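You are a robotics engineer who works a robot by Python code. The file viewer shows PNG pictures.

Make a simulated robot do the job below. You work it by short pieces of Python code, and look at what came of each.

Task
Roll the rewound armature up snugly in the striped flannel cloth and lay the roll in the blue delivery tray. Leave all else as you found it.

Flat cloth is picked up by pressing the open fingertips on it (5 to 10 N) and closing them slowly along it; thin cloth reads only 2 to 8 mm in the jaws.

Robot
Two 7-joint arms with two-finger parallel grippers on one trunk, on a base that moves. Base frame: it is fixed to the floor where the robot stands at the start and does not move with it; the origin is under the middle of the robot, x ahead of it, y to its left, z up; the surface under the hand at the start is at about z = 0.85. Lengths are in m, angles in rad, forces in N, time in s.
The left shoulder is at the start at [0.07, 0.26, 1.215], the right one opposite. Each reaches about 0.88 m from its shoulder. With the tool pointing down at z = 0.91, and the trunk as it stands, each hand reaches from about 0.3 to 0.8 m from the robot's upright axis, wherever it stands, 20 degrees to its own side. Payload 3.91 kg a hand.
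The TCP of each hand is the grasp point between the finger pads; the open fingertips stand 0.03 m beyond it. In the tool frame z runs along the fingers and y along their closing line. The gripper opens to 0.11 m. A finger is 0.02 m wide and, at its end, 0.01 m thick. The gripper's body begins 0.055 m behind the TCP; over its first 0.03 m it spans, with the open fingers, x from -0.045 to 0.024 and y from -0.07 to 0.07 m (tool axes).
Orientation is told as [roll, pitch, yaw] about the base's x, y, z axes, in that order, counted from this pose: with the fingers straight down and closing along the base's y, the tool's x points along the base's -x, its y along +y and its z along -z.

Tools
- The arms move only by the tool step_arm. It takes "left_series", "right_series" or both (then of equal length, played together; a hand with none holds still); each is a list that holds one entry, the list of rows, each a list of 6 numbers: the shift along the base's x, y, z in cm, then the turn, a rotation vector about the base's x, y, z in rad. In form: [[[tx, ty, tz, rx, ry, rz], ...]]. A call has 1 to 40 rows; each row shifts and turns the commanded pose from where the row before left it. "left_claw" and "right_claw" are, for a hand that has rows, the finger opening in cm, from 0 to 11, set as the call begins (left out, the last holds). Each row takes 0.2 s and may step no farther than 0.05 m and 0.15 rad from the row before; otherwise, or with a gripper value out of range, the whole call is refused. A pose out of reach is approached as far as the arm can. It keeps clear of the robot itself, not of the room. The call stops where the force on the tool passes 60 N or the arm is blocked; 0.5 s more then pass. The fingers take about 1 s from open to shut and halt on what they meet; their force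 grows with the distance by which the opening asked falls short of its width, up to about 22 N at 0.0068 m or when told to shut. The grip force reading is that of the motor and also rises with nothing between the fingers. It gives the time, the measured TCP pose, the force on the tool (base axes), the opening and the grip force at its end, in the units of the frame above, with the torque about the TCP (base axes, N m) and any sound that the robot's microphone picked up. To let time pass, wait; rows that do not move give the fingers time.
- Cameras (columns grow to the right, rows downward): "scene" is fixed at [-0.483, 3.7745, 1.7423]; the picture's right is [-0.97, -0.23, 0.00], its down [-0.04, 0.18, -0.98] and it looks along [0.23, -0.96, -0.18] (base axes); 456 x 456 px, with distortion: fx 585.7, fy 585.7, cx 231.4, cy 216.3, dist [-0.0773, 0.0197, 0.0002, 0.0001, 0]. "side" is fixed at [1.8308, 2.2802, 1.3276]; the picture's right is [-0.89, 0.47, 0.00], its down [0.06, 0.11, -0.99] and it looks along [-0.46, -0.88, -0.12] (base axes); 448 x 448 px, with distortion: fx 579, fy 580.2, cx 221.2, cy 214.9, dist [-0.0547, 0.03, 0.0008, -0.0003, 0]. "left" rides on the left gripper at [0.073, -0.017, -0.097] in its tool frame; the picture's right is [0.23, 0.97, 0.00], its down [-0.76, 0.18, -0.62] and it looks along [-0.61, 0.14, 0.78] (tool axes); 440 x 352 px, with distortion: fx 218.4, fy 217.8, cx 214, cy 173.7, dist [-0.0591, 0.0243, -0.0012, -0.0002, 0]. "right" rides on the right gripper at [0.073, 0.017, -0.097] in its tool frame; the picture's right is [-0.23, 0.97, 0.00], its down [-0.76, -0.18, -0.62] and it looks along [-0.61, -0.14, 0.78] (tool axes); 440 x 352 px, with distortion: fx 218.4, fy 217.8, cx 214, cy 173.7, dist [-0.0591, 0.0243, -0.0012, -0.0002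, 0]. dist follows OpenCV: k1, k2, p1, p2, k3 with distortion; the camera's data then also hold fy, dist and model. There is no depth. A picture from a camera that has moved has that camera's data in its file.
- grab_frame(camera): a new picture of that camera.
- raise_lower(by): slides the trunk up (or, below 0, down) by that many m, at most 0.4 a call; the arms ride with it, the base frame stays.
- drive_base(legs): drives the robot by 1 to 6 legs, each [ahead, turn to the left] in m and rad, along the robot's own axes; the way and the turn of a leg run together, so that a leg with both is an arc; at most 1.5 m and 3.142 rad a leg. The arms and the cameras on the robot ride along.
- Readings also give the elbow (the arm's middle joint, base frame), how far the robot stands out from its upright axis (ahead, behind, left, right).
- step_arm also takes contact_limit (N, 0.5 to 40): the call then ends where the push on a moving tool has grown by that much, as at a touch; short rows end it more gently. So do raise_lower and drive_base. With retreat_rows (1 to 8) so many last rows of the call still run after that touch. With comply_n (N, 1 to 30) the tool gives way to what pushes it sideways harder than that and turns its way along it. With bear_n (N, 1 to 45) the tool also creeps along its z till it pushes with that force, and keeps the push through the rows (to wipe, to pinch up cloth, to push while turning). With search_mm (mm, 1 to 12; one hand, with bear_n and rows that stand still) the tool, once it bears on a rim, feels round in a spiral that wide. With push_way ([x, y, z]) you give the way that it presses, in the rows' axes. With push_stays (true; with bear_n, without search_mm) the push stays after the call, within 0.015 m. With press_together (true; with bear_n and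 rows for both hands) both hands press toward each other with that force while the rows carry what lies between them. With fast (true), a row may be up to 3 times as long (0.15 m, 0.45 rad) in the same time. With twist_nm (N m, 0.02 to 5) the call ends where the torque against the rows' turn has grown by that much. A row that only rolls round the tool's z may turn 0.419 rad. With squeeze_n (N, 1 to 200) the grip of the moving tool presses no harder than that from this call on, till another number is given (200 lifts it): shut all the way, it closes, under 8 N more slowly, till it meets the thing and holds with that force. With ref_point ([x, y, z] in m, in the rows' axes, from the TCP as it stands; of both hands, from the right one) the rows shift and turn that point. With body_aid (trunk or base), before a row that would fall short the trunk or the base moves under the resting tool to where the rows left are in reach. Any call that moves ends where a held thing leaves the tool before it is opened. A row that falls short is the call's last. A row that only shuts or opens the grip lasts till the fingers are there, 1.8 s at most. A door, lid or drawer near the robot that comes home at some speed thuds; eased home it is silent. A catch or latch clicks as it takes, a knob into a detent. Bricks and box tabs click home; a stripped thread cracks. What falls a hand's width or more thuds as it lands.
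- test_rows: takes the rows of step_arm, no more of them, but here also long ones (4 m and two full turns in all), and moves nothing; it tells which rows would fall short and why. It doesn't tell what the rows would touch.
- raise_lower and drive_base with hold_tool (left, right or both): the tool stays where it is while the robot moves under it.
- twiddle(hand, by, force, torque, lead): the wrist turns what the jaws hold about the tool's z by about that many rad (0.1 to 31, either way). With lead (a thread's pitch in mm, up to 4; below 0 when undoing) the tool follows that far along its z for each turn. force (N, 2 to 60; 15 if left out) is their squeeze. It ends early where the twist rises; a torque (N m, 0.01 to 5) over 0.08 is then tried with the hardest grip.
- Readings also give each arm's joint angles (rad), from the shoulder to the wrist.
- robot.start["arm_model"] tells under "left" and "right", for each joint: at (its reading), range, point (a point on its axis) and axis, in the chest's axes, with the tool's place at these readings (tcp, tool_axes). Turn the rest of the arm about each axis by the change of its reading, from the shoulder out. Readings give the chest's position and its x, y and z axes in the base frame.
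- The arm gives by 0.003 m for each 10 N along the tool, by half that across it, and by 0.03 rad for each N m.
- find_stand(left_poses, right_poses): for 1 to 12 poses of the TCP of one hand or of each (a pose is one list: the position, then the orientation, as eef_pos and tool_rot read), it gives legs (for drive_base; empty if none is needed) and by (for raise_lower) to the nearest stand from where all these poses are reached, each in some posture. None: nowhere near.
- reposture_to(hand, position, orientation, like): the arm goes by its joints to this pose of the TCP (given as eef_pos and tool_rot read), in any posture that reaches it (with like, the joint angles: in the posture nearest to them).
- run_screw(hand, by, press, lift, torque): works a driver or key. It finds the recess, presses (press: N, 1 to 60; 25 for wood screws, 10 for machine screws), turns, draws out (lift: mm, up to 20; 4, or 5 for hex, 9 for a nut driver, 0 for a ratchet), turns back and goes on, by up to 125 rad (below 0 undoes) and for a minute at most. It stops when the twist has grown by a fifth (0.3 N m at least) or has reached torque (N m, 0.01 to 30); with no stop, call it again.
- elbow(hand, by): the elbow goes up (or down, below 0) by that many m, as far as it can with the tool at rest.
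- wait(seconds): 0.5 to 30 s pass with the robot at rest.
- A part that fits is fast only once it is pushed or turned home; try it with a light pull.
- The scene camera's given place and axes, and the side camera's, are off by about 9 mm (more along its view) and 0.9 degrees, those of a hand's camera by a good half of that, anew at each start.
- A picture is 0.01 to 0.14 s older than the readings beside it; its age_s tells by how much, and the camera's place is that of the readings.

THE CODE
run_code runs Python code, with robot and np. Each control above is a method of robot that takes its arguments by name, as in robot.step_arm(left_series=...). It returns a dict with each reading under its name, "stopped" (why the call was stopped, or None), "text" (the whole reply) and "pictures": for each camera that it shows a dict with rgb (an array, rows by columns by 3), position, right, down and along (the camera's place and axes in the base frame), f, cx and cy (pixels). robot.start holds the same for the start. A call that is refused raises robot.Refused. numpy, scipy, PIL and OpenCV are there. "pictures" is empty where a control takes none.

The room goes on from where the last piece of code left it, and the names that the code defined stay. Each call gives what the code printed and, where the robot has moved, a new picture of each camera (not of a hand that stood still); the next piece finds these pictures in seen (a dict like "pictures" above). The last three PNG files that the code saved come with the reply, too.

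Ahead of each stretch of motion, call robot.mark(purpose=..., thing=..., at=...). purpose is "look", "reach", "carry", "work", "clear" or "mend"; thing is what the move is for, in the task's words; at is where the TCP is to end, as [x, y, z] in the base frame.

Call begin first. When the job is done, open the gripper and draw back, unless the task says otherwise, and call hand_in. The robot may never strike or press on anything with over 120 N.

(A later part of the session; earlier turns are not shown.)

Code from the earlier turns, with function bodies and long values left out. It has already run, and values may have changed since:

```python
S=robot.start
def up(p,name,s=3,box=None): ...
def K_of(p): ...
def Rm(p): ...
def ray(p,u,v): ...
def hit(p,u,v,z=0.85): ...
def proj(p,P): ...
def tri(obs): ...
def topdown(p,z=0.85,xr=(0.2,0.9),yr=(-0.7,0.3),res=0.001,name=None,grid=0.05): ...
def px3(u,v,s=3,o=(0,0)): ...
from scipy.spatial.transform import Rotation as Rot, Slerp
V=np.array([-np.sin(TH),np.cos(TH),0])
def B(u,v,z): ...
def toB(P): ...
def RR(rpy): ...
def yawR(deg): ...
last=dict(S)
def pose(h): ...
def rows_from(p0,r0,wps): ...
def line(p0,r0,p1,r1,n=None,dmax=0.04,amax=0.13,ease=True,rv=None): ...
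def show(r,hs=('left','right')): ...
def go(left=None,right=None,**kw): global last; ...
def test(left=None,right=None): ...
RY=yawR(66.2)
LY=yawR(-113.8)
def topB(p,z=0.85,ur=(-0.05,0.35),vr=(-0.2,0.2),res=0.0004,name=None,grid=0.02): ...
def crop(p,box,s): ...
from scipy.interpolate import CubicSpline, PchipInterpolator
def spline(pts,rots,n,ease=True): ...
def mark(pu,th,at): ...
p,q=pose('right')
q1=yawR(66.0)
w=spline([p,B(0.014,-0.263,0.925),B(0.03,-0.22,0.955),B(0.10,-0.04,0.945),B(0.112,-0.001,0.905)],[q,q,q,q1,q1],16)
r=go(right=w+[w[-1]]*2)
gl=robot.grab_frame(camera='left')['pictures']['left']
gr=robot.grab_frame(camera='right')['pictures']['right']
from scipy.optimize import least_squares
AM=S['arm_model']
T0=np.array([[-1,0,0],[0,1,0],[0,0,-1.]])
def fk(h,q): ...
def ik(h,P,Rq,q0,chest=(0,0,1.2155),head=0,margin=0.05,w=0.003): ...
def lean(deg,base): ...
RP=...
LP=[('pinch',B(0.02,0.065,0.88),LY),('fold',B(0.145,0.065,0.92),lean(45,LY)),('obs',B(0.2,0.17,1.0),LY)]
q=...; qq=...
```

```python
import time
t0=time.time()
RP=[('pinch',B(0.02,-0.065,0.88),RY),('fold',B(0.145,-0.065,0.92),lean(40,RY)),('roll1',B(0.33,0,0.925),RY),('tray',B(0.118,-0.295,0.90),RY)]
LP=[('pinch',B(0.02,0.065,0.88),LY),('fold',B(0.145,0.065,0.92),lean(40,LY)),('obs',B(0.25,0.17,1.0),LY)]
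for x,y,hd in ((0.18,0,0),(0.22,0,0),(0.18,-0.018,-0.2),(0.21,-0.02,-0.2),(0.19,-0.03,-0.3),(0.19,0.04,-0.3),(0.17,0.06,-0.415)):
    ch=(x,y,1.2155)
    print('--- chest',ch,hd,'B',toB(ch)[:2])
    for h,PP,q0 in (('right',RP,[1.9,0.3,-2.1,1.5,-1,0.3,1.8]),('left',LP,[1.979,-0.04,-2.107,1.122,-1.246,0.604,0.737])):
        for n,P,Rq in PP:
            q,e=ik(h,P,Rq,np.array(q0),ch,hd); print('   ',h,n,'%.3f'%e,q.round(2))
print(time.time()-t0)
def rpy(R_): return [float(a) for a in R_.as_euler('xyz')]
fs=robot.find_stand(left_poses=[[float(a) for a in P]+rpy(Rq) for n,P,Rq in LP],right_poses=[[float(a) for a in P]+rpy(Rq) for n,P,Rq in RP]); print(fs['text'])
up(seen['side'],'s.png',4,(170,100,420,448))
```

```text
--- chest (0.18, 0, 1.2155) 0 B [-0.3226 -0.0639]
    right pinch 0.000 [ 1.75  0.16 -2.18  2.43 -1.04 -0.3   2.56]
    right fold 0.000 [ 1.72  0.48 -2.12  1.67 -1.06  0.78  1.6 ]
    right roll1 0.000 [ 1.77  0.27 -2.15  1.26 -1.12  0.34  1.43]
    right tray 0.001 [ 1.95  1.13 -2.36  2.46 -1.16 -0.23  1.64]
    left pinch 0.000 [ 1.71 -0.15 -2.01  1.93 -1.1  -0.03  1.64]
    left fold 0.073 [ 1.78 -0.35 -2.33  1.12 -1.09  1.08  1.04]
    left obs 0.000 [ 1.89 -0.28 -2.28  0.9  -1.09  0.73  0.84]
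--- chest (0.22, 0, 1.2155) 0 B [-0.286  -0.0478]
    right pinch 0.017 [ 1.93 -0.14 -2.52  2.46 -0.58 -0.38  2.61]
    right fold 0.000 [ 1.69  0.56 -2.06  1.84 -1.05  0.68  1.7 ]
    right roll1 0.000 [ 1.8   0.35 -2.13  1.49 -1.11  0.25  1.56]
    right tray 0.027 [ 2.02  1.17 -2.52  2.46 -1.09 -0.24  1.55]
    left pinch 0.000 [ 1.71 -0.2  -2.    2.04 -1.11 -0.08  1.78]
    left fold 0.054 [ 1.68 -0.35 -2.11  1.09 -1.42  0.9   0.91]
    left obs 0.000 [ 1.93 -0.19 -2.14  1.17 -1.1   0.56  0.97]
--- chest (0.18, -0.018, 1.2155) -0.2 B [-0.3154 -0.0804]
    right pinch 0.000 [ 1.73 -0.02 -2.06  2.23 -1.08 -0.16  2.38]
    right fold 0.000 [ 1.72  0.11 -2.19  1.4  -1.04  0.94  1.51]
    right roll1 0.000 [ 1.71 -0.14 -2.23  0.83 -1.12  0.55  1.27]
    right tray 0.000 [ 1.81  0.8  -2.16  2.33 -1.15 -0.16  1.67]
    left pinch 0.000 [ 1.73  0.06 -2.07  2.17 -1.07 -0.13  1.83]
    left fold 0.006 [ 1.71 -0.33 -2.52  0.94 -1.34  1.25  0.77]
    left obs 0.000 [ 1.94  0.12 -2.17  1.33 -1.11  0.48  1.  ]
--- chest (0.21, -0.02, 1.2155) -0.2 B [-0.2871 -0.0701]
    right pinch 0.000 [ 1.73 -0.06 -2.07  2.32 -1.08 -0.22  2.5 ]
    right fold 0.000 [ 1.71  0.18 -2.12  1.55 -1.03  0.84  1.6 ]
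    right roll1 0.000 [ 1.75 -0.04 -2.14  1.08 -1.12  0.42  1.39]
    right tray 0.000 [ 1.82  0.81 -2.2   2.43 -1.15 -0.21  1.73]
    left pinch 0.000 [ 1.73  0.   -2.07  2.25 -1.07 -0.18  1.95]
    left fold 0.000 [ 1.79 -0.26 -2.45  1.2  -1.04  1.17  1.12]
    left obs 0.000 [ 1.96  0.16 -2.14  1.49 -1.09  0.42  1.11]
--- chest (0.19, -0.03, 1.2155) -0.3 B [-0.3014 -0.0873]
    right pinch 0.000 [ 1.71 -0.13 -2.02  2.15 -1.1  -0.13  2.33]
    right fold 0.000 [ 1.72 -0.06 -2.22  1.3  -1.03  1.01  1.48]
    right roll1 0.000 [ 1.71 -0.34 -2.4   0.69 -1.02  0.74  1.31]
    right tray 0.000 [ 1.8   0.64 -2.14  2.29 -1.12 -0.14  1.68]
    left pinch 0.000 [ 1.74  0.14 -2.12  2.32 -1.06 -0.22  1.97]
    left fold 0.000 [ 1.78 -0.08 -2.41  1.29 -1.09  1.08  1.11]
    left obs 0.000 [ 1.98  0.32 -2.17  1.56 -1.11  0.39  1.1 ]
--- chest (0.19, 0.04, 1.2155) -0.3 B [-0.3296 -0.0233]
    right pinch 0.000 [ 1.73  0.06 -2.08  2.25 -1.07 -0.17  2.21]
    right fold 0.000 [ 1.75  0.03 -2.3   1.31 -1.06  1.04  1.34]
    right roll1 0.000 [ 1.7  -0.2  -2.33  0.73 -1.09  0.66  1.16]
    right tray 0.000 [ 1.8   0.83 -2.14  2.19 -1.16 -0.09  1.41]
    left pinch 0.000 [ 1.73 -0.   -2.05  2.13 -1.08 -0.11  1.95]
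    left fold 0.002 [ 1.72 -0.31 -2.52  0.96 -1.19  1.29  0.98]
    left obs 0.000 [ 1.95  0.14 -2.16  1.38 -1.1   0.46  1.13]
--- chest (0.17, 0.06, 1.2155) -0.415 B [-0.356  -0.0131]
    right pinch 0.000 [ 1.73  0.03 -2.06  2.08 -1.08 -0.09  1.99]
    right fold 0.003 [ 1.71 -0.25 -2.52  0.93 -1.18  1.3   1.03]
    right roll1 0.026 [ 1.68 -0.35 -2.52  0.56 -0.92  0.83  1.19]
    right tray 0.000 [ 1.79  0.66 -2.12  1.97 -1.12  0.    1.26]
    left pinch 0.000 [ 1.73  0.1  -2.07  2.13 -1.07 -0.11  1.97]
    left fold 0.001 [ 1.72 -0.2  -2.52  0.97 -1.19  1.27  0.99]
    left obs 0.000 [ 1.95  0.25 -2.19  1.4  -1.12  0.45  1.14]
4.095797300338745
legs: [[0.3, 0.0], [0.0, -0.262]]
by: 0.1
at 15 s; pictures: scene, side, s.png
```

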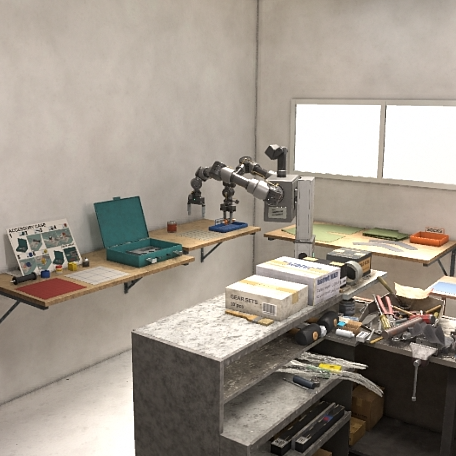

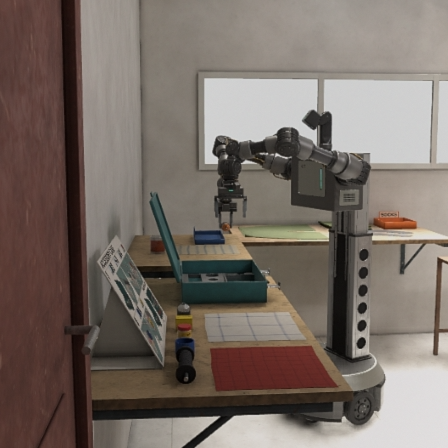

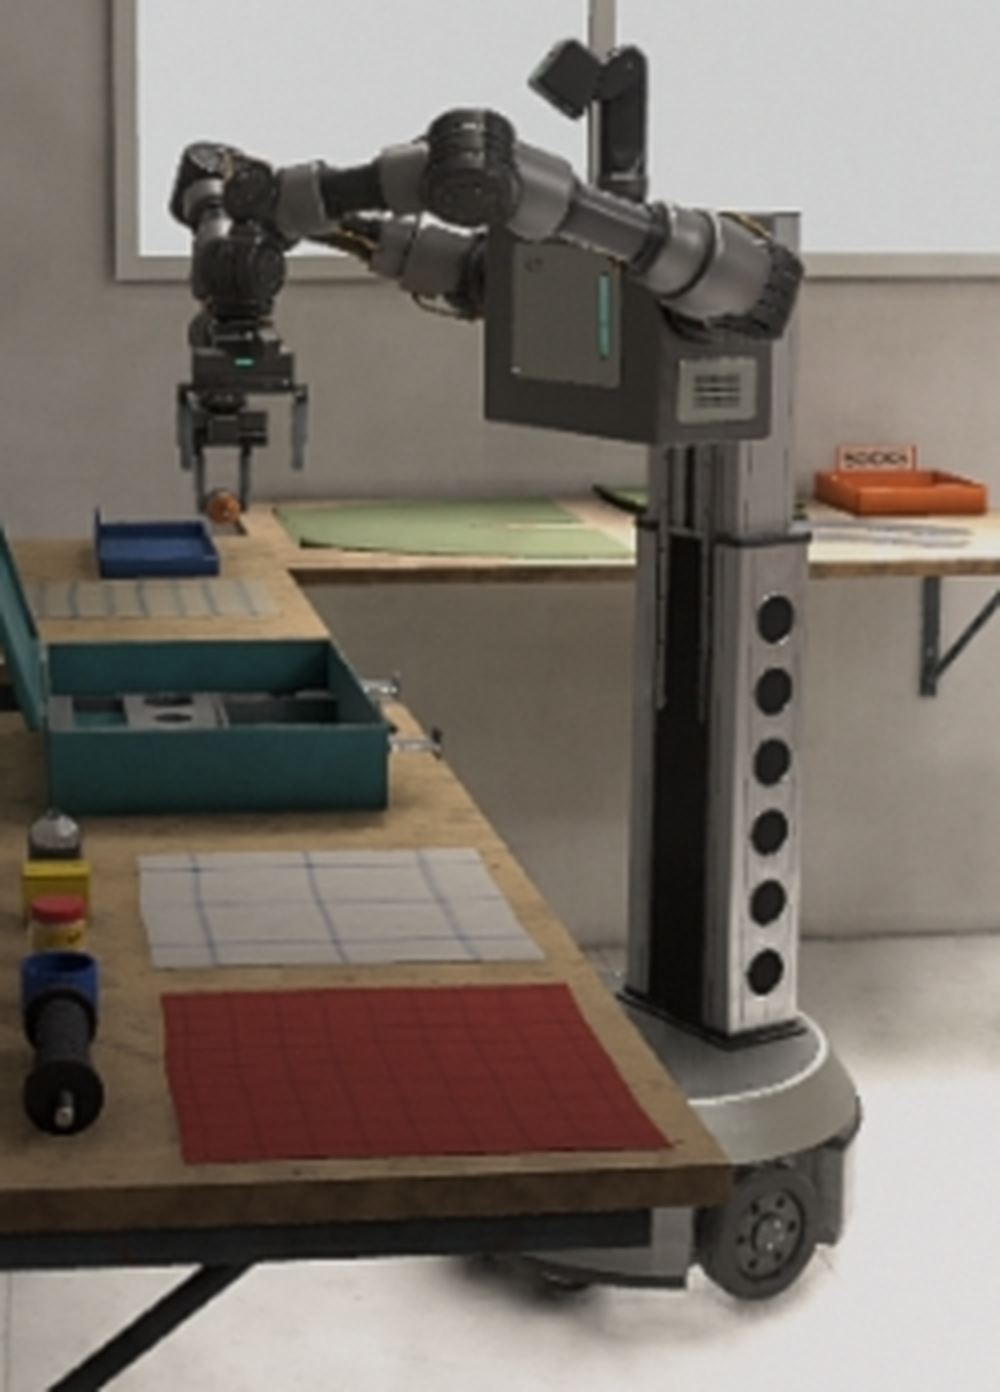

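```python
def ok(r): return 'every row is in reach' in r['text']
p,q=pose('right')
w=line(p,q,p+[-0.005,-0.005,0.10],q,n=4)
assert ok(test(right=w))
mark('carry','rewound armature',B(0.112,-0.001,0.894))
r=go(right=w); show(r,['right'])
tgt=B(0.085,-0.09,1.04)
qq,e=ik('right',tgt,RY,np.array([1.9,0.3,-2.1,1.5,-1,0.3,1.8])); print(qq,e)
try:
    r=robot.reposture_to(hand='right',position=[float(x) for x in tgt],orientation=rpy(RY),like=[float(x) for x in qq]); last=r; show(r); 
except robot.Refused as ex: print('refused',ex)
```

```text
every row is in reach
stopped: None t 16.3
right pos [ 0.4643 -0.2587  1.0555] B [ 0.0419 -0.1859  1.0555] rot [-0.2 -0.2 65.8] F [0.9, -0.2, -5.1] T [-0.02, 0.02, -0.04] gap 0.0411 gf 22.2
   q [-0.942, 2.527, 1.011, 2.094, -1.169, 0.347, 1.831] elb [0.3401, -0.4558, 1.3924]
[ 2.0914  0.3531 -2.1538  1.7295 -1.1125  0.4204  1.7457] 1.901083677120194e-05
refused it found no way there; nothing moved
at 16 s; pictures: scene, right, side
```

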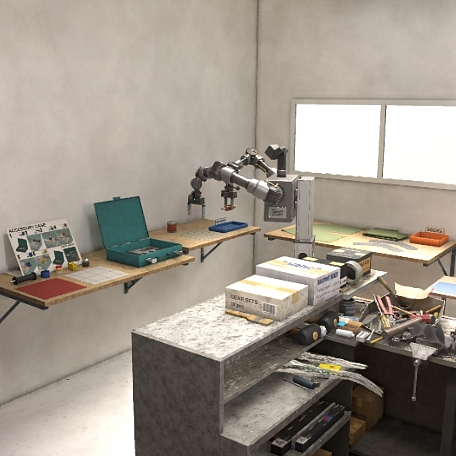

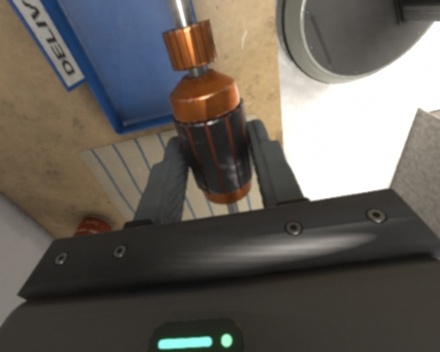

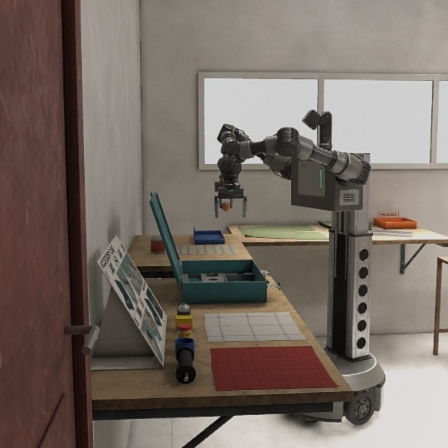

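```python
CH=np.array(last['chest position'])
def simlin(qa,qb,show_=False):
    P=np.array([fk('right',qa+(qb-qa)*t)[0]+CH for t in np.linspace(0,1,21)])
    tilt=[np.degrees(np.arccos(-fk('right',qa+(qb-qa)*t)[1][2,2])) for t in np.linspace(0,1,21)]
    a,b=P[0],P[-1]; d=b-a; s=np.clip((P-a)@d/(d@d+1e-9),0,1); dev=np.linalg.norm(P-a-s[:,None]*d,axis=1)
    if show_: print(P[::2].round(2))
    return dev.max().round(3),(P[:,2].min()-min(a[2],b[2])).round(3),np.round(max(tilt)),np.linalg.norm(np.diff(P,axis=0),axis=1).sum().round(2)
qa=np.array(last['right_joint angles'])
print(simlin(qa,qq,True))
for P in ((0.42,-0.40,1.06),(0.40,-0.45,1.06),(0.38,-0.50,1.06),(0.35,-0.52,1.06),(0.35,-0.55,1.06),(0.38,-0.50,1.12)):
    qb,e=ik('right',P,RY,qq); qc,e2=ik('right',P,RY,qa)
    print(P,'normal',qb.round(2),round(e,4),simlin(qa,qb),'| flipped',qc.round(2),round(e2,4),simlin(qc,qq))
```

```text
code16:5: RuntimeWarning: invalid value encountered in arccos
  tilt=[np.degrees(np.arccos(-fk('right',qa+(qb-qa)*t)[1][2,2])) for t in np.linspace(0,1,21)]
[[ 0.46 -0.26  1.06]
 [ 0.47 -0.39  1.1 ]
 [ 0.43 -0.48  1.1 ]
 [ 0.4  -0.52  1.07]
 [ 0.4  -0.5   1.01]
 [ 0.42 -0.44  0.96]
 [ 0.45 -0.34  0.95]
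 [ 0.48 -0.25  0.95]
 [ 0.49 -0.19  0.97]
 [ 0.51 -0.17  0.99]
 [ 0.54 -0.19  1.04]]
(np.float64(0.271), np.float64(-0.093), np.float64(46.0), np.float64(0.82))
(0.42, -0.4, 1.06) normal [ 2.38  0.97 -2.31  2.15 -1.31  0.34  1.47] 0.0 (np.float64(0.16), np.float64(-0.07), np.float64(28.0), np.float64(0.67)) | flipped [-0.58  2.31  0.48  2.16 -1.03  0.37  1.5 ] 0.0 (np.float64(0.12), np.float64(-0.104), np.float64(nan), np.float64(0.62))
(0.4, -0.45, 1.06) normal [ 2.48  1.1  -2.39  2.13 -1.39  0.32  1.31] 0.0001 (np.float64(0.132), np.float64(-0.069), np.float64(24.0), np.float64(0.68)) | flipped [-0.44  2.25  0.29  2.15 -1.02  0.37  1.35] 0.0 (np.float64(0.127), np.float64(-0.111), np.float64(nan), np.float64(0.58))
(0.38, -0.5, 1.06) normal [ 2.57  1.17 -2.52  2.07 -1.42  0.3   1.17] 0.017 (np.float64(0.118), np.float64(-0.071), np.float64(23.0), np.float64(0.7)) | flipped [-0.3   2.21  0.08  2.1  -1.01  0.38  1.18] 0.0 (np.float64(0.135), np.float64(-0.12), np.float64(nan), np.float64(0.58))
(0.35, -0.52, 1.06) normal [ 2.56  1.21 -2.52  2.1  -1.42  0.27  1.17] 0.0491 (np.float64(0.124), np.float64(-0.062), np.float64(22.0), np.float64(0.7)) | flipped [-0.16  2.19 -0.08  2.14 -1.01  0.37  1.12] 0.0 (np.float64(0.133), np.float64(-0.12), np.float64(nan), np.float64(0.57))
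(0.35, -0.55, 1.06) normal [ 2.52  1.24 -2.52  1.97 -1.42  0.24  1.03] 0.065 (np.float64(0.13), np.float64(-0.061), np.float64(20.0), np.float64(0.72)) | flipped [-0.13  2.19 -0.16  2.06 -1.    0.4   1.01] 0.0 (np.float64(0.143), np.float64(-0.129), np.float64(nan), np.float64(0.59))
(0.38, -0.5, 1.12) normal [ 2.67  1.07 -2.52  2.06 -1.42  0.42  1.2 ] 0.0402 (np.float64(0.12), np.float64(-0.05), np.float64(27.0), np.float64(0.7)) | flipped [-0.18  2.28  0.08  2.06 -1.07  0.54  1.14] 0.0 (np.float64(0.143), np.float64(-0.095), np.float64(nan), np.float64(0.59))
at 16 s; pictures: none, as the robot has not moved
```

```python
def ikq3(h,P,Rq,q0,q3,chest=None,head=0):
    chest=CH if chest is None else chest
    Rb=Rot.from_euler('z',head).as_matrix()
    Pc=Rb.T@(np.array(P)-np.array(chest)); Rt=Rb.T@Rq.as_matrix()@T0
    rg=np.array(AM[h]['range']); lo=rg[:,0]+0.06; hi=rg[:,1]-0.06
    def f(q):
        p,Rm_,_=fk(h,q)
        return np.r_[(p-Pc),0.3*Rot.from_matrix(Rm_@Rt.T).as_rotvec(),0.05*(q[2]-q3)]
    s=least_squares(f,np.clip(q0,lo+1e-3,hi-1e-3),bounds=(lo,hi),max_nfev=40)
    return s.x,np.linalg.norm(s.fun[:6])
def sim2(qa,qb):
    F=[fk('right',qa+(qb-qa)*t) for t in np.linspace(0,1,21)]
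    P=np.array([f[0]+CH for f in F])
    low=min(min((f[0]+CH+f[1]@np.array(v))[2] for v in ([0.085,0,0.027],[-0.085,0,0.027],[0.03,0,0.045],[-0.03,0,0.045])) for f in F)
    tilt=max(np.degrees(np.arccos(np.clip(-f[1][2,2],-1,1))) for f in F)
    a,b=P[0],P[-1]; d=b-a; s=np.clip((P-a)@d/(d@d+1e-9),0,1); dev=np.linalg.norm(P-a-s[:,None]*d,axis=1)
    return np.array([dev.max(),P[:,2].min()-min(a[2],b[2]),tilt,low,np.linalg.norm(np.diff(P,axis=0),axis=1).sum()])
for P in ((0.45,-0.33,1.02),(0.45,-0.38,1.02),(0.42,-0.38,1.02),(0.42,-0.38,1.05),(0.40,-0.33,1.03),(0.48,-0.40,1.03)):
    for q3 in (-2.4,-2.1,-1.8):
        qb,e=ikq3('right',P,RY,qq,q3)
        print(P,qb.round(2),round(e,4),sim2(qa,qb))
```

```text
(0.45, -0.33, 1.02) [ 2.27  0.72 -2.4   2.13 -1.04  0.27  1.68] 0.0 [ 0.2106 -0.0635 35.8252  0.8999  0.7059]
(0.45, -0.33, 1.02) [ 2.1   0.82 -2.1   2.12 -1.28  0.24  1.65] 0.0 [ 0.2247 -0.0585 29.3396  0.909   0.677 ]
(0.45, -0.33, 1.02) [ 1.99  0.86 -1.92  2.12 -1.41  0.22  1.64] 0.0012 [ 0.2303 -0.0547 26.1743  0.9147  0.6672]
(0.45, -0.38, 1.02) [ 2.28  0.85 -2.4   2.08 -1.13  0.27  1.51] 0.0 [ 0.1877 -0.0681 31.169   0.8966  0.7021]
(0.45, -0.38, 1.02) [ 2.11  0.94 -2.1   2.06 -1.35  0.23  1.49] 0.0 [ 0.1994 -0.059  25.4066  0.9101  0.6759]
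(0.45, -0.38, 1.02) [ 2.04  0.96 -2.    2.06 -1.41  0.22  1.48] 0.0024 [ 0.2034 -0.0557 23.8332  0.913   0.6694]
(0.42, -0.38, 1.02) [ 2.32  0.9  -2.4   2.19 -1.16  0.24  1.57] 0.0 [ 0.1753 -0.0599 29.594   0.9051  0.6787]
(0.42, -0.38, 1.02) [ 2.14  0.99 -2.1   2.19 -1.36  0.22  1.56] 0.0 [ 0.1863 -0.0515 24.1423  0.9182  0.6508]
(0.42, -0.38, 1.02) [ 2.08  1.01 -2.01  2.19 -1.41  0.21  1.55] 0.0026 [ 0.1892 -0.0486 22.8593  0.9201  0.6444]
(0.42, -0.38, 1.05) [ 2.4   0.89 -2.4   2.19 -1.19  0.32  1.56] 0.0 [ 0.1672 -0.0708 31.2422  0.9227  0.6764]
(0.42, -0.38, 1.05) [ 2.22  0.98 -2.1   2.18 -1.39  0.3   1.55] 0.0 [ 0.177  -0.0626 25.7527  0.9351  0.648 ]
(0.42, -0.38, 1.05) [ 2.19  0.99 -2.07  2.19 -1.41  0.29  1.56] 0.0031 [ 0.1793 -0.0606 25.3374  0.9361  0.6445]
(0.4, -0.33, 1.03) [ 2.35  0.79 -2.4   2.32 -1.06  0.24  1.79] 0.0 [ 0.1904 -0.0547 34.5668  0.9182  0.6695]
(0.4, -0.33, 1.03) [ 2.18  0.88 -2.1   2.32 -1.29  0.24  1.79] 0.0 [ 0.1994 -0.0497 28.4881  0.9275  0.6355]
(0.4, -0.33, 1.03) [ 2.05  0.92 -1.91  2.33 -1.41  0.24  1.79] 0.0012 [ 0.2039 -0.0464 25.5153  0.9331  0.6214]
(0.48, -0.4, 1.03) [ 2.27  0.84 -2.4   1.93 -1.16  0.32  1.38] 0.0 [ 0.1921 -0.0831 31.6661  0.8915  0.7301]
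(0.48, -0.4, 1.03) [ 2.1   0.92 -2.1   1.91 -1.38  0.26  1.34] 0.0 [ 0.2058 -0.0721 25.8478  0.9062  0.7065]
(0.48, -0.4, 1.03) [ 2.07  0.93 -2.04  1.91 -1.41  0.25  1.34] 0.0029 [ 0.2087 -0.0692 24.9491  0.9084  0.7021]
at 16 s; pictures: none, as the robot has not moved
```

```python
for P in ((0.39,-0.36,1.025),(0.38,-0.38,1.025)):
    qb,e=ikq3('right',P,RY,qq,-2.05)
    s=sim2(qa,qb); print(P,qb.round(2),round(e,4),s)
    if s[3]<0.92: continue
    try:
        r=robot.reposture_to(hand='right',position=[float(x) for x in P],orientation=rpy(RY),like=[float(x) for x in qb]); last=r; show(r); break
    except robot.Refused as ex: print('refused',ex)
```

```text
(0.39, -0.36, 1.025) [ 2.14  0.99 -2.05  2.33 -1.37  0.23  1.71] 0.0 [ 0.1835 -0.0452 24.2906  0.9294  0.6237]
refused it found no way there; nothing moved
(0.38, -0.38, 1.025) [ 2.16  1.06 -2.06  2.35 -1.41  0.23  1.65] 0.0001 [ 0.1713 -0.0433 22.253   0.9313  0.6186]
refused it found no way there; nothing moved
at 16 s; pictures: scene, side
```

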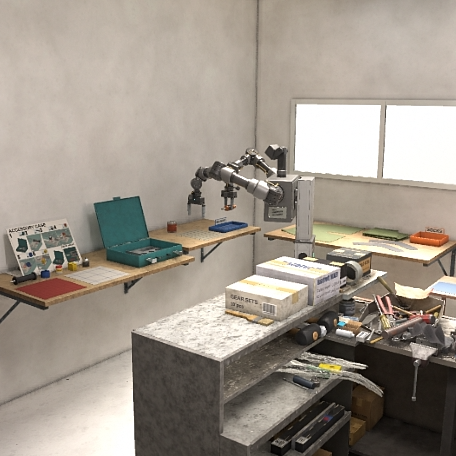

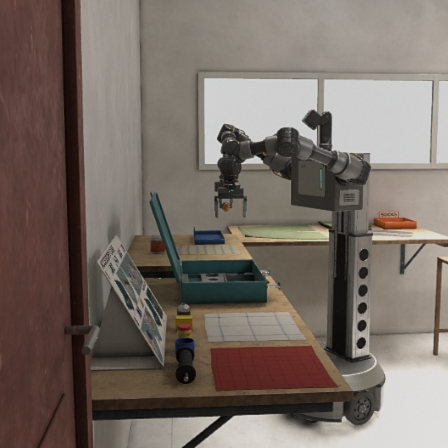

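```python
done=False
cands=[(0.43,-0.40,1.06),(0.42,-0.40,1.12),(0.42,-0.45,1.03),(0.40,-0.45,1.08),(0.36,-0.42,1.03),(0.38,-0.48,1.02),(0.45,-0.5,1.03)]
t0=time.time()
for P in cands:
    qb,e=ikq3('right',P,RY,qq,-2.15)
    s=sim2(qa,qb); print(P,qb.round(2),round(e,4),s)
    if e>0.01: continue
    try:
        r=robot.reposture_to(hand='right',position=[float(x) for x in P],orientation=rpy(RY),like=[float(x) for x in qb]); last=r; show(r); done=True; break
    except robot.Refused as ex: print('   refused',ex,round(time.time()-t0,1))
```

```text
(0.43, -0.4, 1.06) [ 2.27  0.99 -2.15  2.11 -1.41  0.32  1.45] 0.0 [ 0.1708 -0.0682 25.8903  0.9357  0.6631]
   refused it found no way there; nothing moved 0.6
(0.42, -0.4, 1.12) [ 2.5   0.94 -2.26  2.11 -1.41  0.48  1.44] 0.0013 [ 0.1607 -0.0379 30.6619  0.962   0.672 ]
   refused it found no way there; nothing moved 2.4
(0.42, -0.45, 1.03) [ 2.27  1.11 -2.24  2.06 -1.41  0.24  1.29] 0.0012 [ 0.1549 -0.0591 21.7378  0.9195  0.6746]
   refused it found no way there; nothing moved 2.9
(0.4, -0.45, 1.08) [ 2.53  1.08 -2.4   2.12 -1.41  0.37  1.32] 0.0032 [ 0.1302 -0.0591 25.767   0.9432  0.6785]
   refused it found no way there; nothing moved 3.5
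(0.36, -0.42, 1.03) [ 2.35  1.16 -2.25  2.35 -1.41  0.24  1.52] 0.0016 [ 0.1484 -0.0449 21.1636  0.9337  0.6313]
   refused it found no way there; nothing moved 4.3
(0.38, -0.48, 1.02) [ 2.42  1.22 -2.41  2.14 -1.41  0.21  1.24] 0.0045 [ 0.1408 -0.0503 19.6583  0.9166  0.6796]
   refused it found no way there; nothing moved 4.8
(0.45, -0.5, 1.03) [ 2.26  1.1  -2.29  1.83 -1.41  0.26  1.05] 0.002 [ 0.1535 -0.0719 21.6223  0.9059  0.7211]
   refused it found no way there; nothing moved 5.4
at 16 s; pictures: scene, side
```

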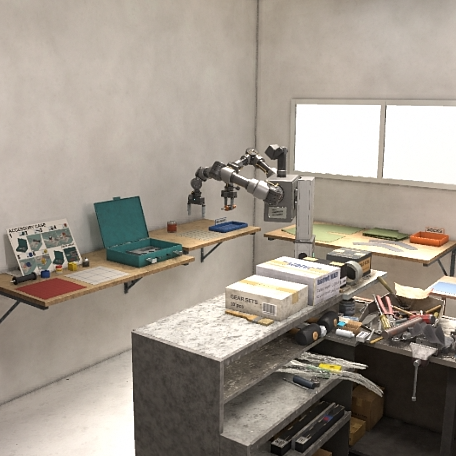

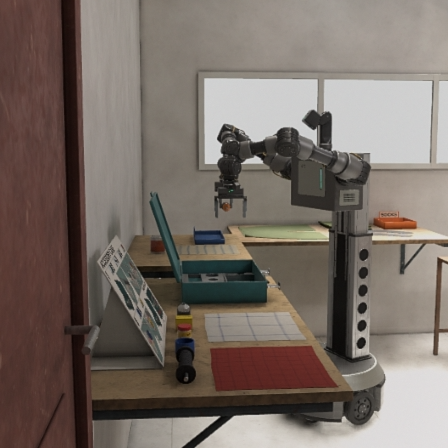

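```python
for P in ((0.42,-0.40,0.98),(0.42,-0.40,0.94),(0.42,-0.40,0.90),(0.40,-0.42,0.94),(0.38,-0.42,0.96),(0.34,-0.42,0.98),(0.34,-0.45,0.96),(0.42,-0.36,0.92),(0.38,-0.36,0.94)):
    for q3 in (-2.3,-2.0):
        qb,e=ikq3('right',P,RY,qq,q3)
        print(P,toB(P)[:2].round(2),qb.round(2),round(e,4),sim2(qa,qb))
```

```text
(0.42, -0.4, 0.98) [ 0.06 -0.33] [ 2.15  1.   -2.3   2.15 -1.22  0.13  1.48] 0.0 [ 0.1882 -0.0445 24.05    0.8849  0.6754]
(0.42, -0.4, 0.98) [ 0.06 -0.33] [ 1.96  1.06 -2.    2.14 -1.4   0.11  1.47] 0.0 [ 0.1967 -0.0358 18.9232  0.8943  0.654 ]
(0.42, -0.4, 0.94) [ 0.06 -0.33] [ 2.04  1.   -2.3   2.13 -1.16  0.04  1.46] 0.0 [ 0.2088 -0.034  22.3063  0.8558  0.6857]
(0.42, -0.4, 0.94) [ 0.06 -0.33] [ 1.84  1.06 -2.    2.12 -1.34  0.02  1.45] 0.0 [ 0.2172 -0.0252 17.0403  0.8652  0.6663]
(0.42, -0.4, 0.9) [ 0.06 -0.33] [ 1.92  0.99 -2.3   2.08 -1.1  -0.04  1.43] 0.0 [ 0.2316 -0.0253 20.8056  0.8251  0.6997]
(0.42, -0.4, 0.9) [ 0.06 -0.33] [ 1.73  1.05 -2.    2.07 -1.28 -0.07  1.41] 0.0 [ 0.2397 -0.0173 15.5507  0.8336  0.6827]
(0.4, -0.42, 0.94) [ 0.05 -0.36] [ 2.06  1.08 -2.3   2.17 -1.21  0.02  1.42] 0.0 [ 0.2007 -0.0296 19.5079  0.8603  0.6742]
(0.4, -0.42, 0.94) [ 0.05 -0.36] [ 1.86  1.14 -2.    2.16 -1.37  0.    1.41] 0.0 [ 0.2066 -0.0209 14.7817  0.87    0.6546]
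(0.38, -0.42, 0.96) [ 0.03 -0.37] [ 2.13  1.13 -2.3   2.25 -1.26  0.05  1.46] 0.0 [ 0.1873 -0.0307 19.0552  0.8792  0.6581]
(0.38, -0.42, 0.96) [ 0.03 -0.37] [ 1.93  1.18 -2.01  2.25 -1.41  0.04  1.46] 0.0002 [ 0.1916 -0.0221 14.7262  0.8884  0.6372]
(0.34, -0.42, 0.98) [-0.01 -0.38] [ 2.24  1.21 -2.3   2.41 -1.34  0.08  1.54] 0.0 [ 0.1767 -0.0285 17.603   0.9014  0.6367]
(0.34, -0.42, 0.98) [-0.01 -0.38] [ 2.13  1.23 -2.15  2.41 -1.41  0.08  1.55] 0.0026 [ 0.1793 -0.0239 15.5875  0.905   0.6232]
(0.34, -0.45, 0.96) [ 0.01 -0.41] [ 2.2   1.3  -2.3   2.33 -1.37  0.03  1.39] 0.0 [ 0.1877 -0.0212 14.3464  0.8893  0.6522]
(0.34, -0.45, 0.96) [ 0.01 -0.41] [ 2.09  1.31 -2.17  2.32 -1.41  0.03  1.39] 0.0041 [ 0.1905 -0.0175 14.521   0.8909  0.6423]
(0.42, -0.36, 0.92) [ 0.04 -0.3 ] [ 1.96  0.89 -2.3   2.16 -1.09 -0.02  1.59] 0.0 [ 0.2349 -0.0299 24.6191  0.8403  0.6963]
(0.42, -0.36, 0.92) [ 0.04 -0.3 ] [ 1.78  0.96 -2.    2.15 -1.29 -0.04  1.58] 0.0 [ 0.2429 -0.0228 18.8482  0.8478  0.6766]
(0.38, -0.36, 0.94) [ 0.01 -0.31] [ 2.04  0.95 -2.3   2.33 -1.14 -0.03  1.69] 0.0 [ 0.2171 -0.0281 23.3449  0.8619  0.6655]
(0.38, -0.36, 0.94) [ 0.01 -0.31] [ 1.84  1.02 -2.    2.33 -1.33 -0.03  1.69] 0.0 [ 0.2225 -0.0217 17.9073  0.8689  0.6421]
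at 16 s; pictures: none, as the robot has not moved
```

```python
done=False
cands=[(0.36,-0.42,1.0),(0.34,-0.42,1.0),(0.34,-0.45,1.0),(0.34,-0.44,0.98),(0.32,-0.46,1.0)]
t0=time.time()
for P in cands:
    qb,e=ikq3('right',P,RY,qq,-2.25)
    s=sim2(qa,qb); print(P,qb.round(2),round(e,4),s)
    if e>0.01 or s[3]<0.9: continue
    try:
        r=robot.reposture_to(hand='right',position=[float(x) for x in P],orientation=rpy(RY),like=[float(x) for x in qb]); last=r; show(r); done=True; break
    except robot.Refused as ex: print('   refused',ex,round(time.time()-t0,1))
```

```text
(0.36, -0.42, 1.0) [ 2.26  1.17 -2.25  2.35 -1.37  0.15  1.52] 0.0 [ 0.1635 -0.0356 19.2039  0.914   0.6356]
   refused it found no way there; nothing moved 0.7
(0.34, -0.42, 1.0) [ 2.28  1.21 -2.25  2.42 -1.4   0.15  1.55] 0.0 [ 0.1646 -0.0318 18.1289  0.918   0.6276]
   refused it found no way there; nothing moved 1.6
(0.34, -0.45, 1.0) [ 2.39  1.27 -2.38  2.35 -1.41  0.15  1.42] 0.0027 [ 0.1602 -0.0339 17.5362  0.9147  0.6508]
   refused it found no way there; nothing moved 2.4
(0.34, -0.44, 0.98) [ 2.23  1.27 -2.26  2.37 -1.41  0.09  1.45] 0.0002 [ 0.175  -0.0259 15.3674  0.9042  0.6399]
   refused it found no way there; nothing moved 3.2
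(0.32, -0.46, 1.0) [ 2.52  1.3  -2.51  2.39 -1.41  0.14  1.41] 0.0072 [ 0.165  -0.0336 17.5847  0.9134  0.6633]
   refused it found no way there; nothing moved 4.2
at 16 s; pictures: scene, side
```

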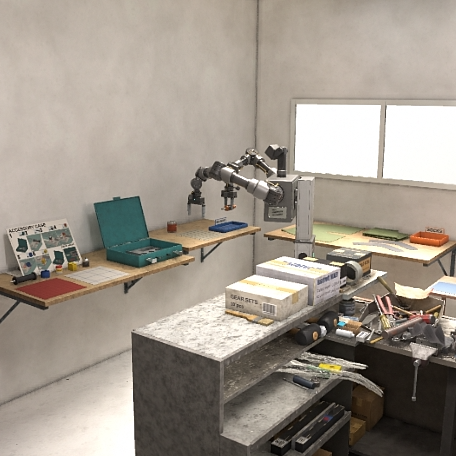

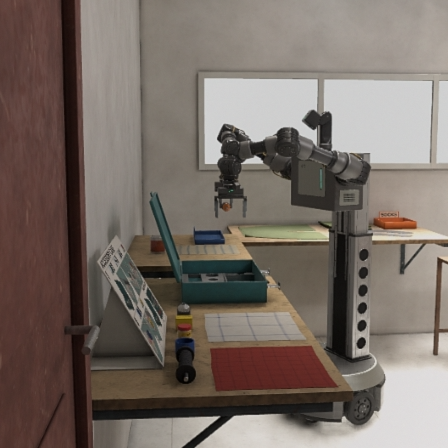

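```python
t0=time.time()
for P in (B(0.085,-0.09,1.04),B(0.05,-0.10,0.98),B(0.03,-0.08,1.12)):
    try:
        r=robot.reposture_to(hand='right',position=[float(x) for x in P],orientation=rpy(RY)); last=r; show(r); done=True; break
    except robot.Refused as ex: print(P,'   refused',ex,round(time.time()-t0,1))
if not done:
    p,q=pose('right')
    test(right=line(p,q,B(0.112,0,0.9),RY))
```

```text
[ 0.5425 -0.1883  1.04  ]    refused it found no way there; nothing moved 1.4
[ 0.5064 -0.1834  0.98  ]    refused it found no way there; nothing moved 4.0
[ 0.4962 -0.157   1.12  ]    refused it found no way there; nothing moved 5.7
right hand would fall short: row 3, 4, 5, 6, 7, 8, 9 (row 3: joint 1, 2 at its end (1 is at the shoulder); short by 0.027 m and 0.0 rad; another posture of the arm reaches the last pose; with body_aid the robot looks for a place from which the rows are in reach)
at 16 s; pictures: scene, side
```

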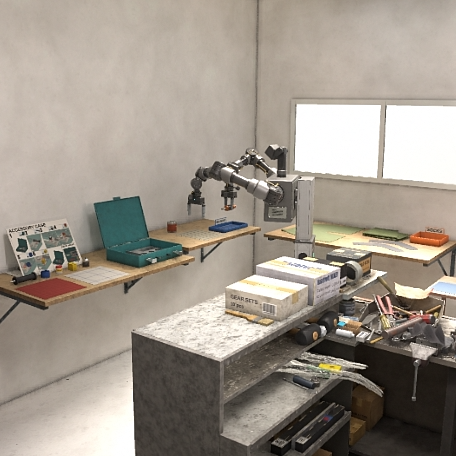

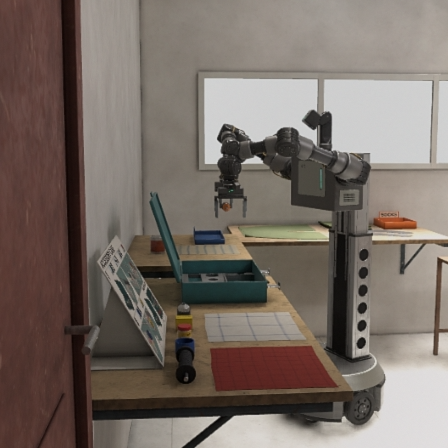

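```python
rng=np.random.default_rng(0)
def wrist_region(h,branch,zc,ztcp=0.89):
    out=[]
    for x in (0.25,0.3,0.35,0.4,0.45,0.5,0.55,0.6,0.65):
        q=np.array(branch,float); best=None
        ys=np.arange(-0.45,0.2,0.03) if h=='right' else np.arange(0.2,-0.45,-0.03)
        for y in ys:
            q2,e=ik(h,(x,y,ztcp),RY if h=='right' else LY,q,(0,0,zc),margin=0.06,w=0.001)
            if e<0.003: best=y; q=q2
            elif best is not None: break
        out.append((x,None if best is None else round(float(best),2)))
    return out
t0=time.time()
for zc in (1.2155,1.10,1.0):
    print(zc,'R',wrist_region('right',[-0.9,2.4,0.5,2.2,-0.8,0,1.7],zc))
    print(zc,'L',wrist_region('left',[1.8,0,-2.1,1.6,-1.1,0.2,1.3],zc))
print(time.time()-t0)
```

```text
1.2155 R [(0.25, -0.45), (0.3, -0.39), (0.35, -0.33), (0.4, -0.33), (0.45, -0.36), (0.5, -0.42), (0.55, None), (0.6, None), (0.65, None)]
1.2155 L [(0.25, -0.04), (0.3, -0.07), (0.35, -0.1), (0.4, -0.1), (0.45, -0.1), (0.5, -0.1), (0.55, -0.07), (0.6, -0.04), (0.65, 0.02)]
1.1 R [(0.25, None), (0.3, -0.45), (0.35, -0.36), (0.4, -0.24), (0.45, -0.27), (0.5, -0.3), (0.55, -0.33), (0.6, -0.45), (0.65, None)]
1.1 L [(0.25, -0.07), (0.3, -0.1), (0.35, -0.1), (0.4, -0.13), (0.45, -0.13), (0.5, -0.1), (0.55, -0.07), (0.6, -0.04), (0.65, 0.02)]
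1.0 R [(0.25, None), (0.3, -0.45), (0.35, -0.33), (0.4, -0.24), (0.45, -0.24), (0.5, -0.3), (0.55, -0.33), (0.6, None), (0.65, None)]
1.0 L [(0.25, -0.1), (0.3, -0.13), (0.35, -0.13), (0.4, -0.13), (0.45, -0.13), (0.5, -0.1), (0.55, -0.07), (0.6, -0.04), (0.65, 0.02)]
52.69830322265625
at 16 s; pictures: none, as the robot has not moved
```

```python
for Ps in ((0.38,-0.45,1.03),(0.36,-0.50,1.0),(0.36,-0.50,0.95),(0.34,-0.56,0.95),(0.34,-0.56,1.0)):
    qs,e=ik('right',Ps,RY,qa)
    print('start',Ps,qs.round(2),round(e,4))
    for Pe in ((0.38,-0.40,Ps[2]),(0.38,-0.42,Ps[2]-0.04),(0.42,-0.33,Ps[2]-0.03),(0.5,-0.2,Ps[2]-0.05)):
        qb,e=ikq3('right',Pe,RY,qq,-2.2)
        print('    end',np.array(Pe),qb.round(2),round(e,4),sim2(qs,qb))
```

```text
start (0.38, -0.45, 1.03) [-0.46  2.21  0.24  2.22 -0.99  0.27  1.37] 0.0
    end [ 0.38 -0.4   1.03] [ 2.28  1.08 -2.2   2.31 -1.37  0.24  1.57] 0.0 [ 0.0923 -0.0717 25.0557  0.9044  0.3495]
    end [ 0.38 -0.42  0.99] [ 2.17  1.15 -2.2   2.27 -1.36  0.13  1.48] 0.0 [ 0.1055 -0.0528 21.3068  0.8863  0.3432]
    end [ 0.42 -0.33  1.  ] [ 2.13  0.84 -2.2   2.24 -1.19  0.17  1.74] 0.0 [ 0.0975 -0.0675 31.0255  0.876   0.4031]
    end [ 0.5  -0.2   0.98] [ 2.02  0.41 -2.2   1.92 -1.02  0.24  1.87] 0.0 [ 0.11   -0.0745 42.2792  0.8478  0.5284]
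start (0.36, -0.5, 1.0) [-0.38  2.13  0.03  2.17 -0.95  0.21  1.2 ] 0.0
    end [ 0.38 -0.4   1.  ] [ 2.19  1.09 -2.2   2.31 -1.34  0.15  1.56] 0.0 [ 0.0919 -0.0732 23.3356  0.8748  0.3295]
    end [ 0.38 -0.42  0.96] [ 2.07  1.15 -2.2   2.25 -1.32  0.05  1.46] 0.0 [ 0.0929 -0.0537 19.7628  0.8557  0.319 ]
    end [ 0.42 -0.33  0.97] [ 2.04  0.84 -2.2   2.23 -1.17  0.09  1.73] 0.0 [ 0.1015 -0.0714 28.9755  0.8438  0.3968]
    end [ 0.5  -0.2   0.95] [ 1.95  0.41 -2.2   1.91 -1.02  0.18  1.86] 0.0 [ 0.119  -0.0823 39.5222  0.8109  0.5347]
start (0.36, -0.5, 0.95) [-0.55  2.08  0.07  2.14 -0.9   0.09  1.18] 0.0
    end [ 0.38 -0.4   0.95] [ 2.02  1.09 -2.2   2.28 -1.27  0.01  1.54] 0.0 [ 0.0905 -0.0662 20.1571  0.8334  0.3332]
    end [ 0.38 -0.42  0.91] [ 1.9   1.14 -2.2   2.2  -1.23 -0.08  1.42] 0.0 [ 0.0934 -0.0474 16.9505  0.8126  0.3247]
    end [ 0.42 -0.33  0.92] [ 1.9   0.83 -2.2   2.18 -1.13 -0.03  1.69] 0.0 [ 0.1048 -0.0677 26.1713  0.8011  0.4096]
    end [ 0.5 -0.2  0.9] [ 1.83  0.4  -2.2   1.86 -1.    0.08  1.82] 0.0 [ 0.128  -0.0839 37.0948  0.7635  0.5594]
start (0.34, -0.56, 0.95) [-0.35  2.02 -0.18  2.04 -0.89  0.15  0.98] 0.0
    end [ 0.38 -0.4   0.95] [ 2.02  1.09 -2.2   2.28 -1.27  0.01  1.54] 0.0 [ 0.0942 -0.0741 20.6078  0.8254  0.3332]
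    end [ 0.38 -0.42  0.91] [ 1.9   1.14 -2.2   2.2  -1.23 -0.08  1.42] 0.0 [ 0.0916 -0.0535 17.3211  0.8066  0.3178]
    end [ 0.42 -0.33  0.92] [ 1.9   0.83 -2.2   2.18 -1.13 -0.03  1.69] 0.0 [ 0.1079 -0.0757 25.8922  0.7928  0.4174]
    end [ 0.5 -0.2  0.9] [ 1.83  0.4  -2.2   1.86 -1.    0.08  1.82] 0.0 [ 0.1326 -0.0927 35.7748  0.7532  0.572 ]
start (0.34, -0.56, 1.0) [-0.21  2.1  -0.22  2.06 -0.94  0.26  0.99] 0.0
    end [ 0.38 -0.4   1.  ] [ 2.19  1.09 -2.2   2.31 -1.34  0.15  1.56] 0.0 [ 0.0985 -0.0826 23.7934  0.865   0.3434]
    end [ 0.38 -0.42  0.96] [ 2.07  1.15 -2.2   2.25 -1.32  0.05  1.46] 0.0 [ 0.0954 -0.0614 20.2628  0.848   0.327 ]
    end [ 0.42 -0.33  0.97] [ 2.04  0.84 -2.2   2.23 -1.17  0.09  1.73] 0.0 [ 0.1081 -0.0811 28.6022  0.8339  0.4183]
    end [ 0.5  -0.2   0.95] [ 1.95  0.41 -2.2   1.91 -1.02  0.18  1.86] 0.0 [ 0.1278 -0.0943 38.153   0.7979  0.5623]
at 16 s; pictures: none, as the robot has not moved
```

```python
def tcp_pose(h,q,chest=None):
    p,Rm_,_=fk(h,q); return p+(CH if chest is None else chest), Rot.from_matrix(Rm_@T0.T)
Pe=np.array((0.45,-0.27,1.04)); qe,e=ikq3('right',Pe,RY,qq,-2.1); print(qe.round(2),e)
rg=np.array(AM['right']['range'])
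def cost(qm):
    s1=sim2(qa,qm); s2=sim2(qm,qe); p,Rq=tcp_pose('right',qm)
    return np.r_[s1[0],s2[0],3*s1[1],3*s2[1],s1[2]/300,s2[2]/300,0.3*s1[4],0.3*s2[4],5*max(0,0.975-min(s1[3],s2[3])),0.5*(qm[0]-0.6),0.1*(Rq*RY.inv()).as_rotvec()[2]]
t0=time.time()
sol=least_squares(cost,(qa+qe)/2,bounds=(rg[:,0]+0.12,rg[:,1]-0.12),max_nfev=15,diff_step=1e-3)
qm=sol.x; p,Rq=tcp_pose('right',qm)
print(qm.round(2),p,np.degrees(rpy(Rq)),sim2(qa,qm),sim2(qm,qe),time.time()-t0)
```

```text
[ 2.15  0.66 -2.1   2.15 -1.2   0.3   1.84] 2.339419643418851e-10
[ 0.59  1.89 -0.08  2.32 -1.33  0.48  1.27] [ 0.3346 -0.472   1.152 ] [-13.3599 -18.8252  65.94  ] [ 0.0616  0.     22.943   1.0116  0.3215] [ 0.0351 -0.0112 35.2827  0.9734  0.3231] 1.230504035949707
at 16 s; pictures: none, as the robot has not moved
```

```python
def repost(h,P,Rq,like):
    global last
    try:
        r=robot.reposture_to(hand=h,position=[float(x) for x in P],orientation=rpy(Rq),like=[float(x) for x in like]); last=r; show(r,[h]); return True
    except robot.Refused as ex:
        print('refused',ex); return False
if repost('right',p,Rq,qm):
    qn=np.array(last['right_joint angles']); s=sim2(qn,qe); print(s)
    if s[3]>0.94: repost('right',Pe,RY,qe)
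```

```text
stopped: None t 19.9
right pos [ 0.3352 -0.4724  1.1521] B [ 0.01   -0.4335  1.1521] rot [-13.5 -19.   66. ] F [-0.4, -0.6, -5.2] T [0.02, 0.01, 0.01] gap 0.0411 gf 22.2
   q [0.599, 1.892, -0.096, 2.321, -1.323, 0.476, 1.262] elb [0.0292, -0.6209, 1.3294]
[ 0.0345 -0.0109 35.3009  0.9738  0.3235]
refused it found no way there; nothing moved
at 20 s; pictures: scene, right, side
```

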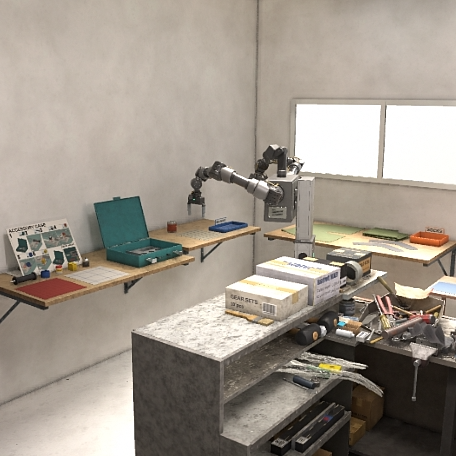

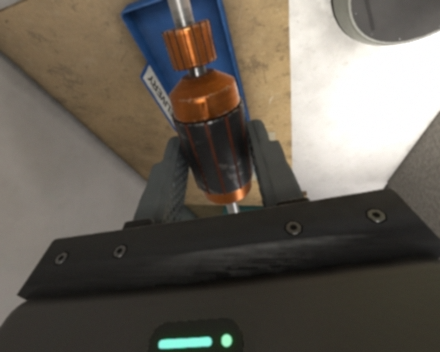

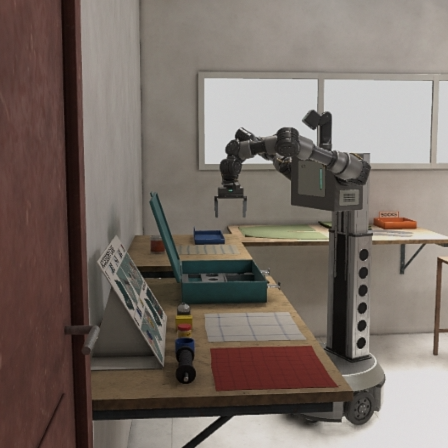

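```python
qn=np.array(last['right_joint angles'])
def sim3(qa,qb):
    Ps=[tcp_pose('right',qa+(qb-qa)*t) for t in np.linspace(0,1,13)]
    sl=Slerp([0,1],Rot.concatenate([Ps[0][1],Ps[-1][1]]))
    return np.degrees(max((sl(t)*p[1].inv()).magnitude() for t,p in zip(np.linspace(0,1,13),Ps)))
opts=[]
for q2t in (0.9,1.1,1.3):
    def cost(qm):
        s1=sim2(qn,qm); p,Rq=tcp_pose('right',qm)
        return np.r_[s1[0],3*s1[1],s1[2]/150,0.3*s1[4],5*max(0,0.99-s1[3]),1.0*(qm[1]-q2t),0.2*(Rq*RY.inv()).as_rotvec(),0.3*(p-Pe)]
    sol=least_squares(cost,(qn+qe)/2,bounds=(rg[:,0]+0.1,rg[:,1]-0.1),max_nfev=25,diff_step=1e-3)
    qm=sol.x; p,Rq=tcp_pose('right',qm); opts.append((qm,p,Rq))
    print(qm.round(2),p,np.degrees(rpy(Rq)).round(1),sim2(qn,qm),sim3(qn,qm))
print(sim3(qn,qe),sim3(qa,qn))
```

```text
[ 2.14  0.91 -1.92  2.41 -1.37  0.27  1.91] [ 0.3871 -0.3162  1.0503] [-1.7 -2.1 65.1] [ 0.0296 -0.0094 29.8312  0.9854  0.2419] 22.15111728373311
[ 2.2   1.11 -1.98  2.41 -1.37  0.26  1.72] [ 0.3773 -0.3584  1.0472] [-1.7 -6.6 65.7] [ 0.0247 -0.0066 28.4314  0.9854  0.2026] 17.750594207302985
[ 2.28  1.3  -2.04  2.41 -1.37  0.24  1.54] [ 0.3664 -0.3919  1.0431] [ -3.5 -12.1  66.7] [ 0.0215 -0.0023 27.5575  0.9857  0.1681] 13.537520310728706
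29.21520202919214 12.293402628493745
at 20 s; pictures: none, as the robot has not moved
```

```python
for qm,p,Rq in opts:
    if repost('right',p,Rq,qm): break
```

```text
refused it found no way there; nothing moved
refused it found no way there; nothing moved
refused it found no way there; nothing moved
at 20 s; pictures: scene, side
```

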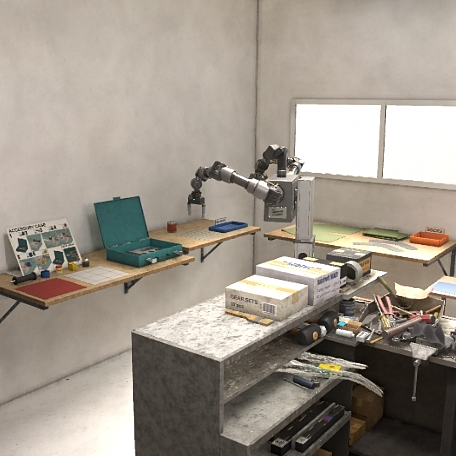

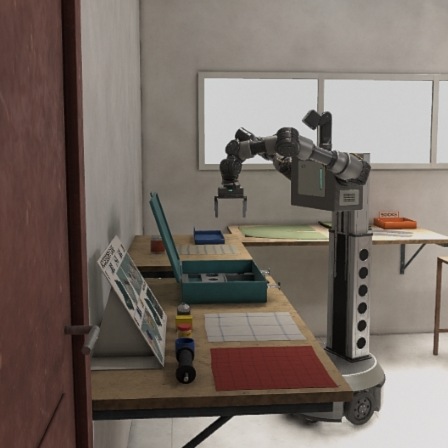

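```python
qb=opts[1][0]
for f in (0.85,0.7,0.6,0.5):
    qm=qn+(qb-qn)*f; p,Rq=tcp_pose('right',qm); print(f,qm.round(2),p)
    if repost('right',p,Rq,qm): break
```

```text
0.85 [ 1.96  1.23 -1.69  2.4  -1.36  0.29  1.65] [ 0.3746 -0.3444  1.0408]
refused it found no way there; nothing moved
0.7 [ 1.72  1.34 -1.41  2.39 -1.35  0.32  1.58] [ 0.3705 -0.351   1.0427]
refused it found no way there; nothing moved
0.6 [ 1.56  1.42 -1.22  2.38 -1.35  0.34  1.54] [ 0.3664 -0.3651  1.0476]
refused it found no way there; nothing moved
0.5 [ 1.4   1.5  -1.04  2.37 -1.34  0.37  1.49] [ 0.3609 -0.3848  1.0555]
stopped: None t 23.0
right pos [ 0.3605 -0.3836  1.056 ] B [-0.0027 -0.3421  1.056 ] rot [  2.5 -27.7  60.4] F [0.4, -0.6, -5.5] T [-0.02, 0.0, 0.01] gap 0.0411 gf 21.6
   q [1.461, 1.504, -1.098, 2.368, -1.339, 0.372, 1.489] elb [0.1237, -0.6352, 1.2218]
at 23 s; pictures: scene, right, side
```

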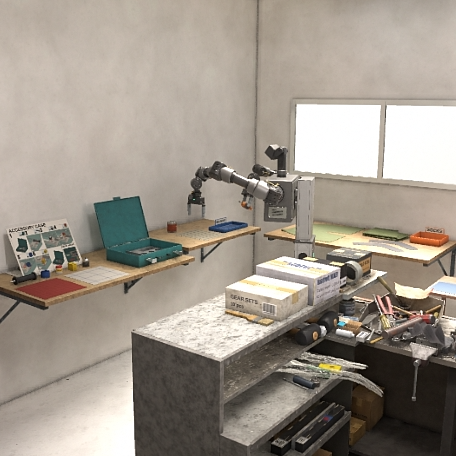

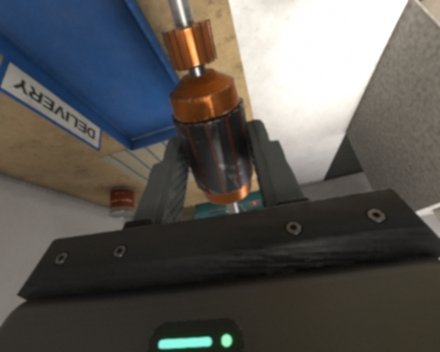

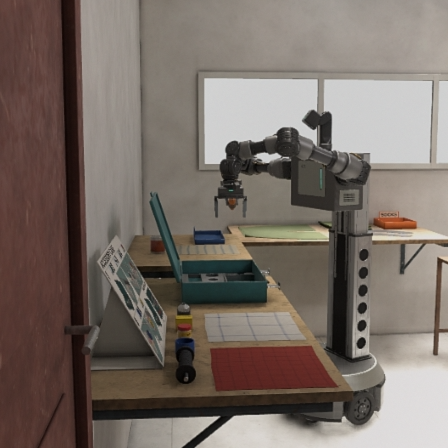

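```python
p,q=pose('right')
w=line(p,q,B(0.10,-0.03,0.98),RY)
print(len(w)); rt=test(right=w)
w2=w+line(*w[-1],B(0.112,0,0.893),RY); test(right=w2)
up(seen['side'],'s.png',7,(200,100,390,240))
up(seen['scene'],'s2.png',7,(170,130,330,250))
```

```text
12
every row is in reach
every row is in reach
at 23 s; pictures: scene, side, s.png, s2.png
```

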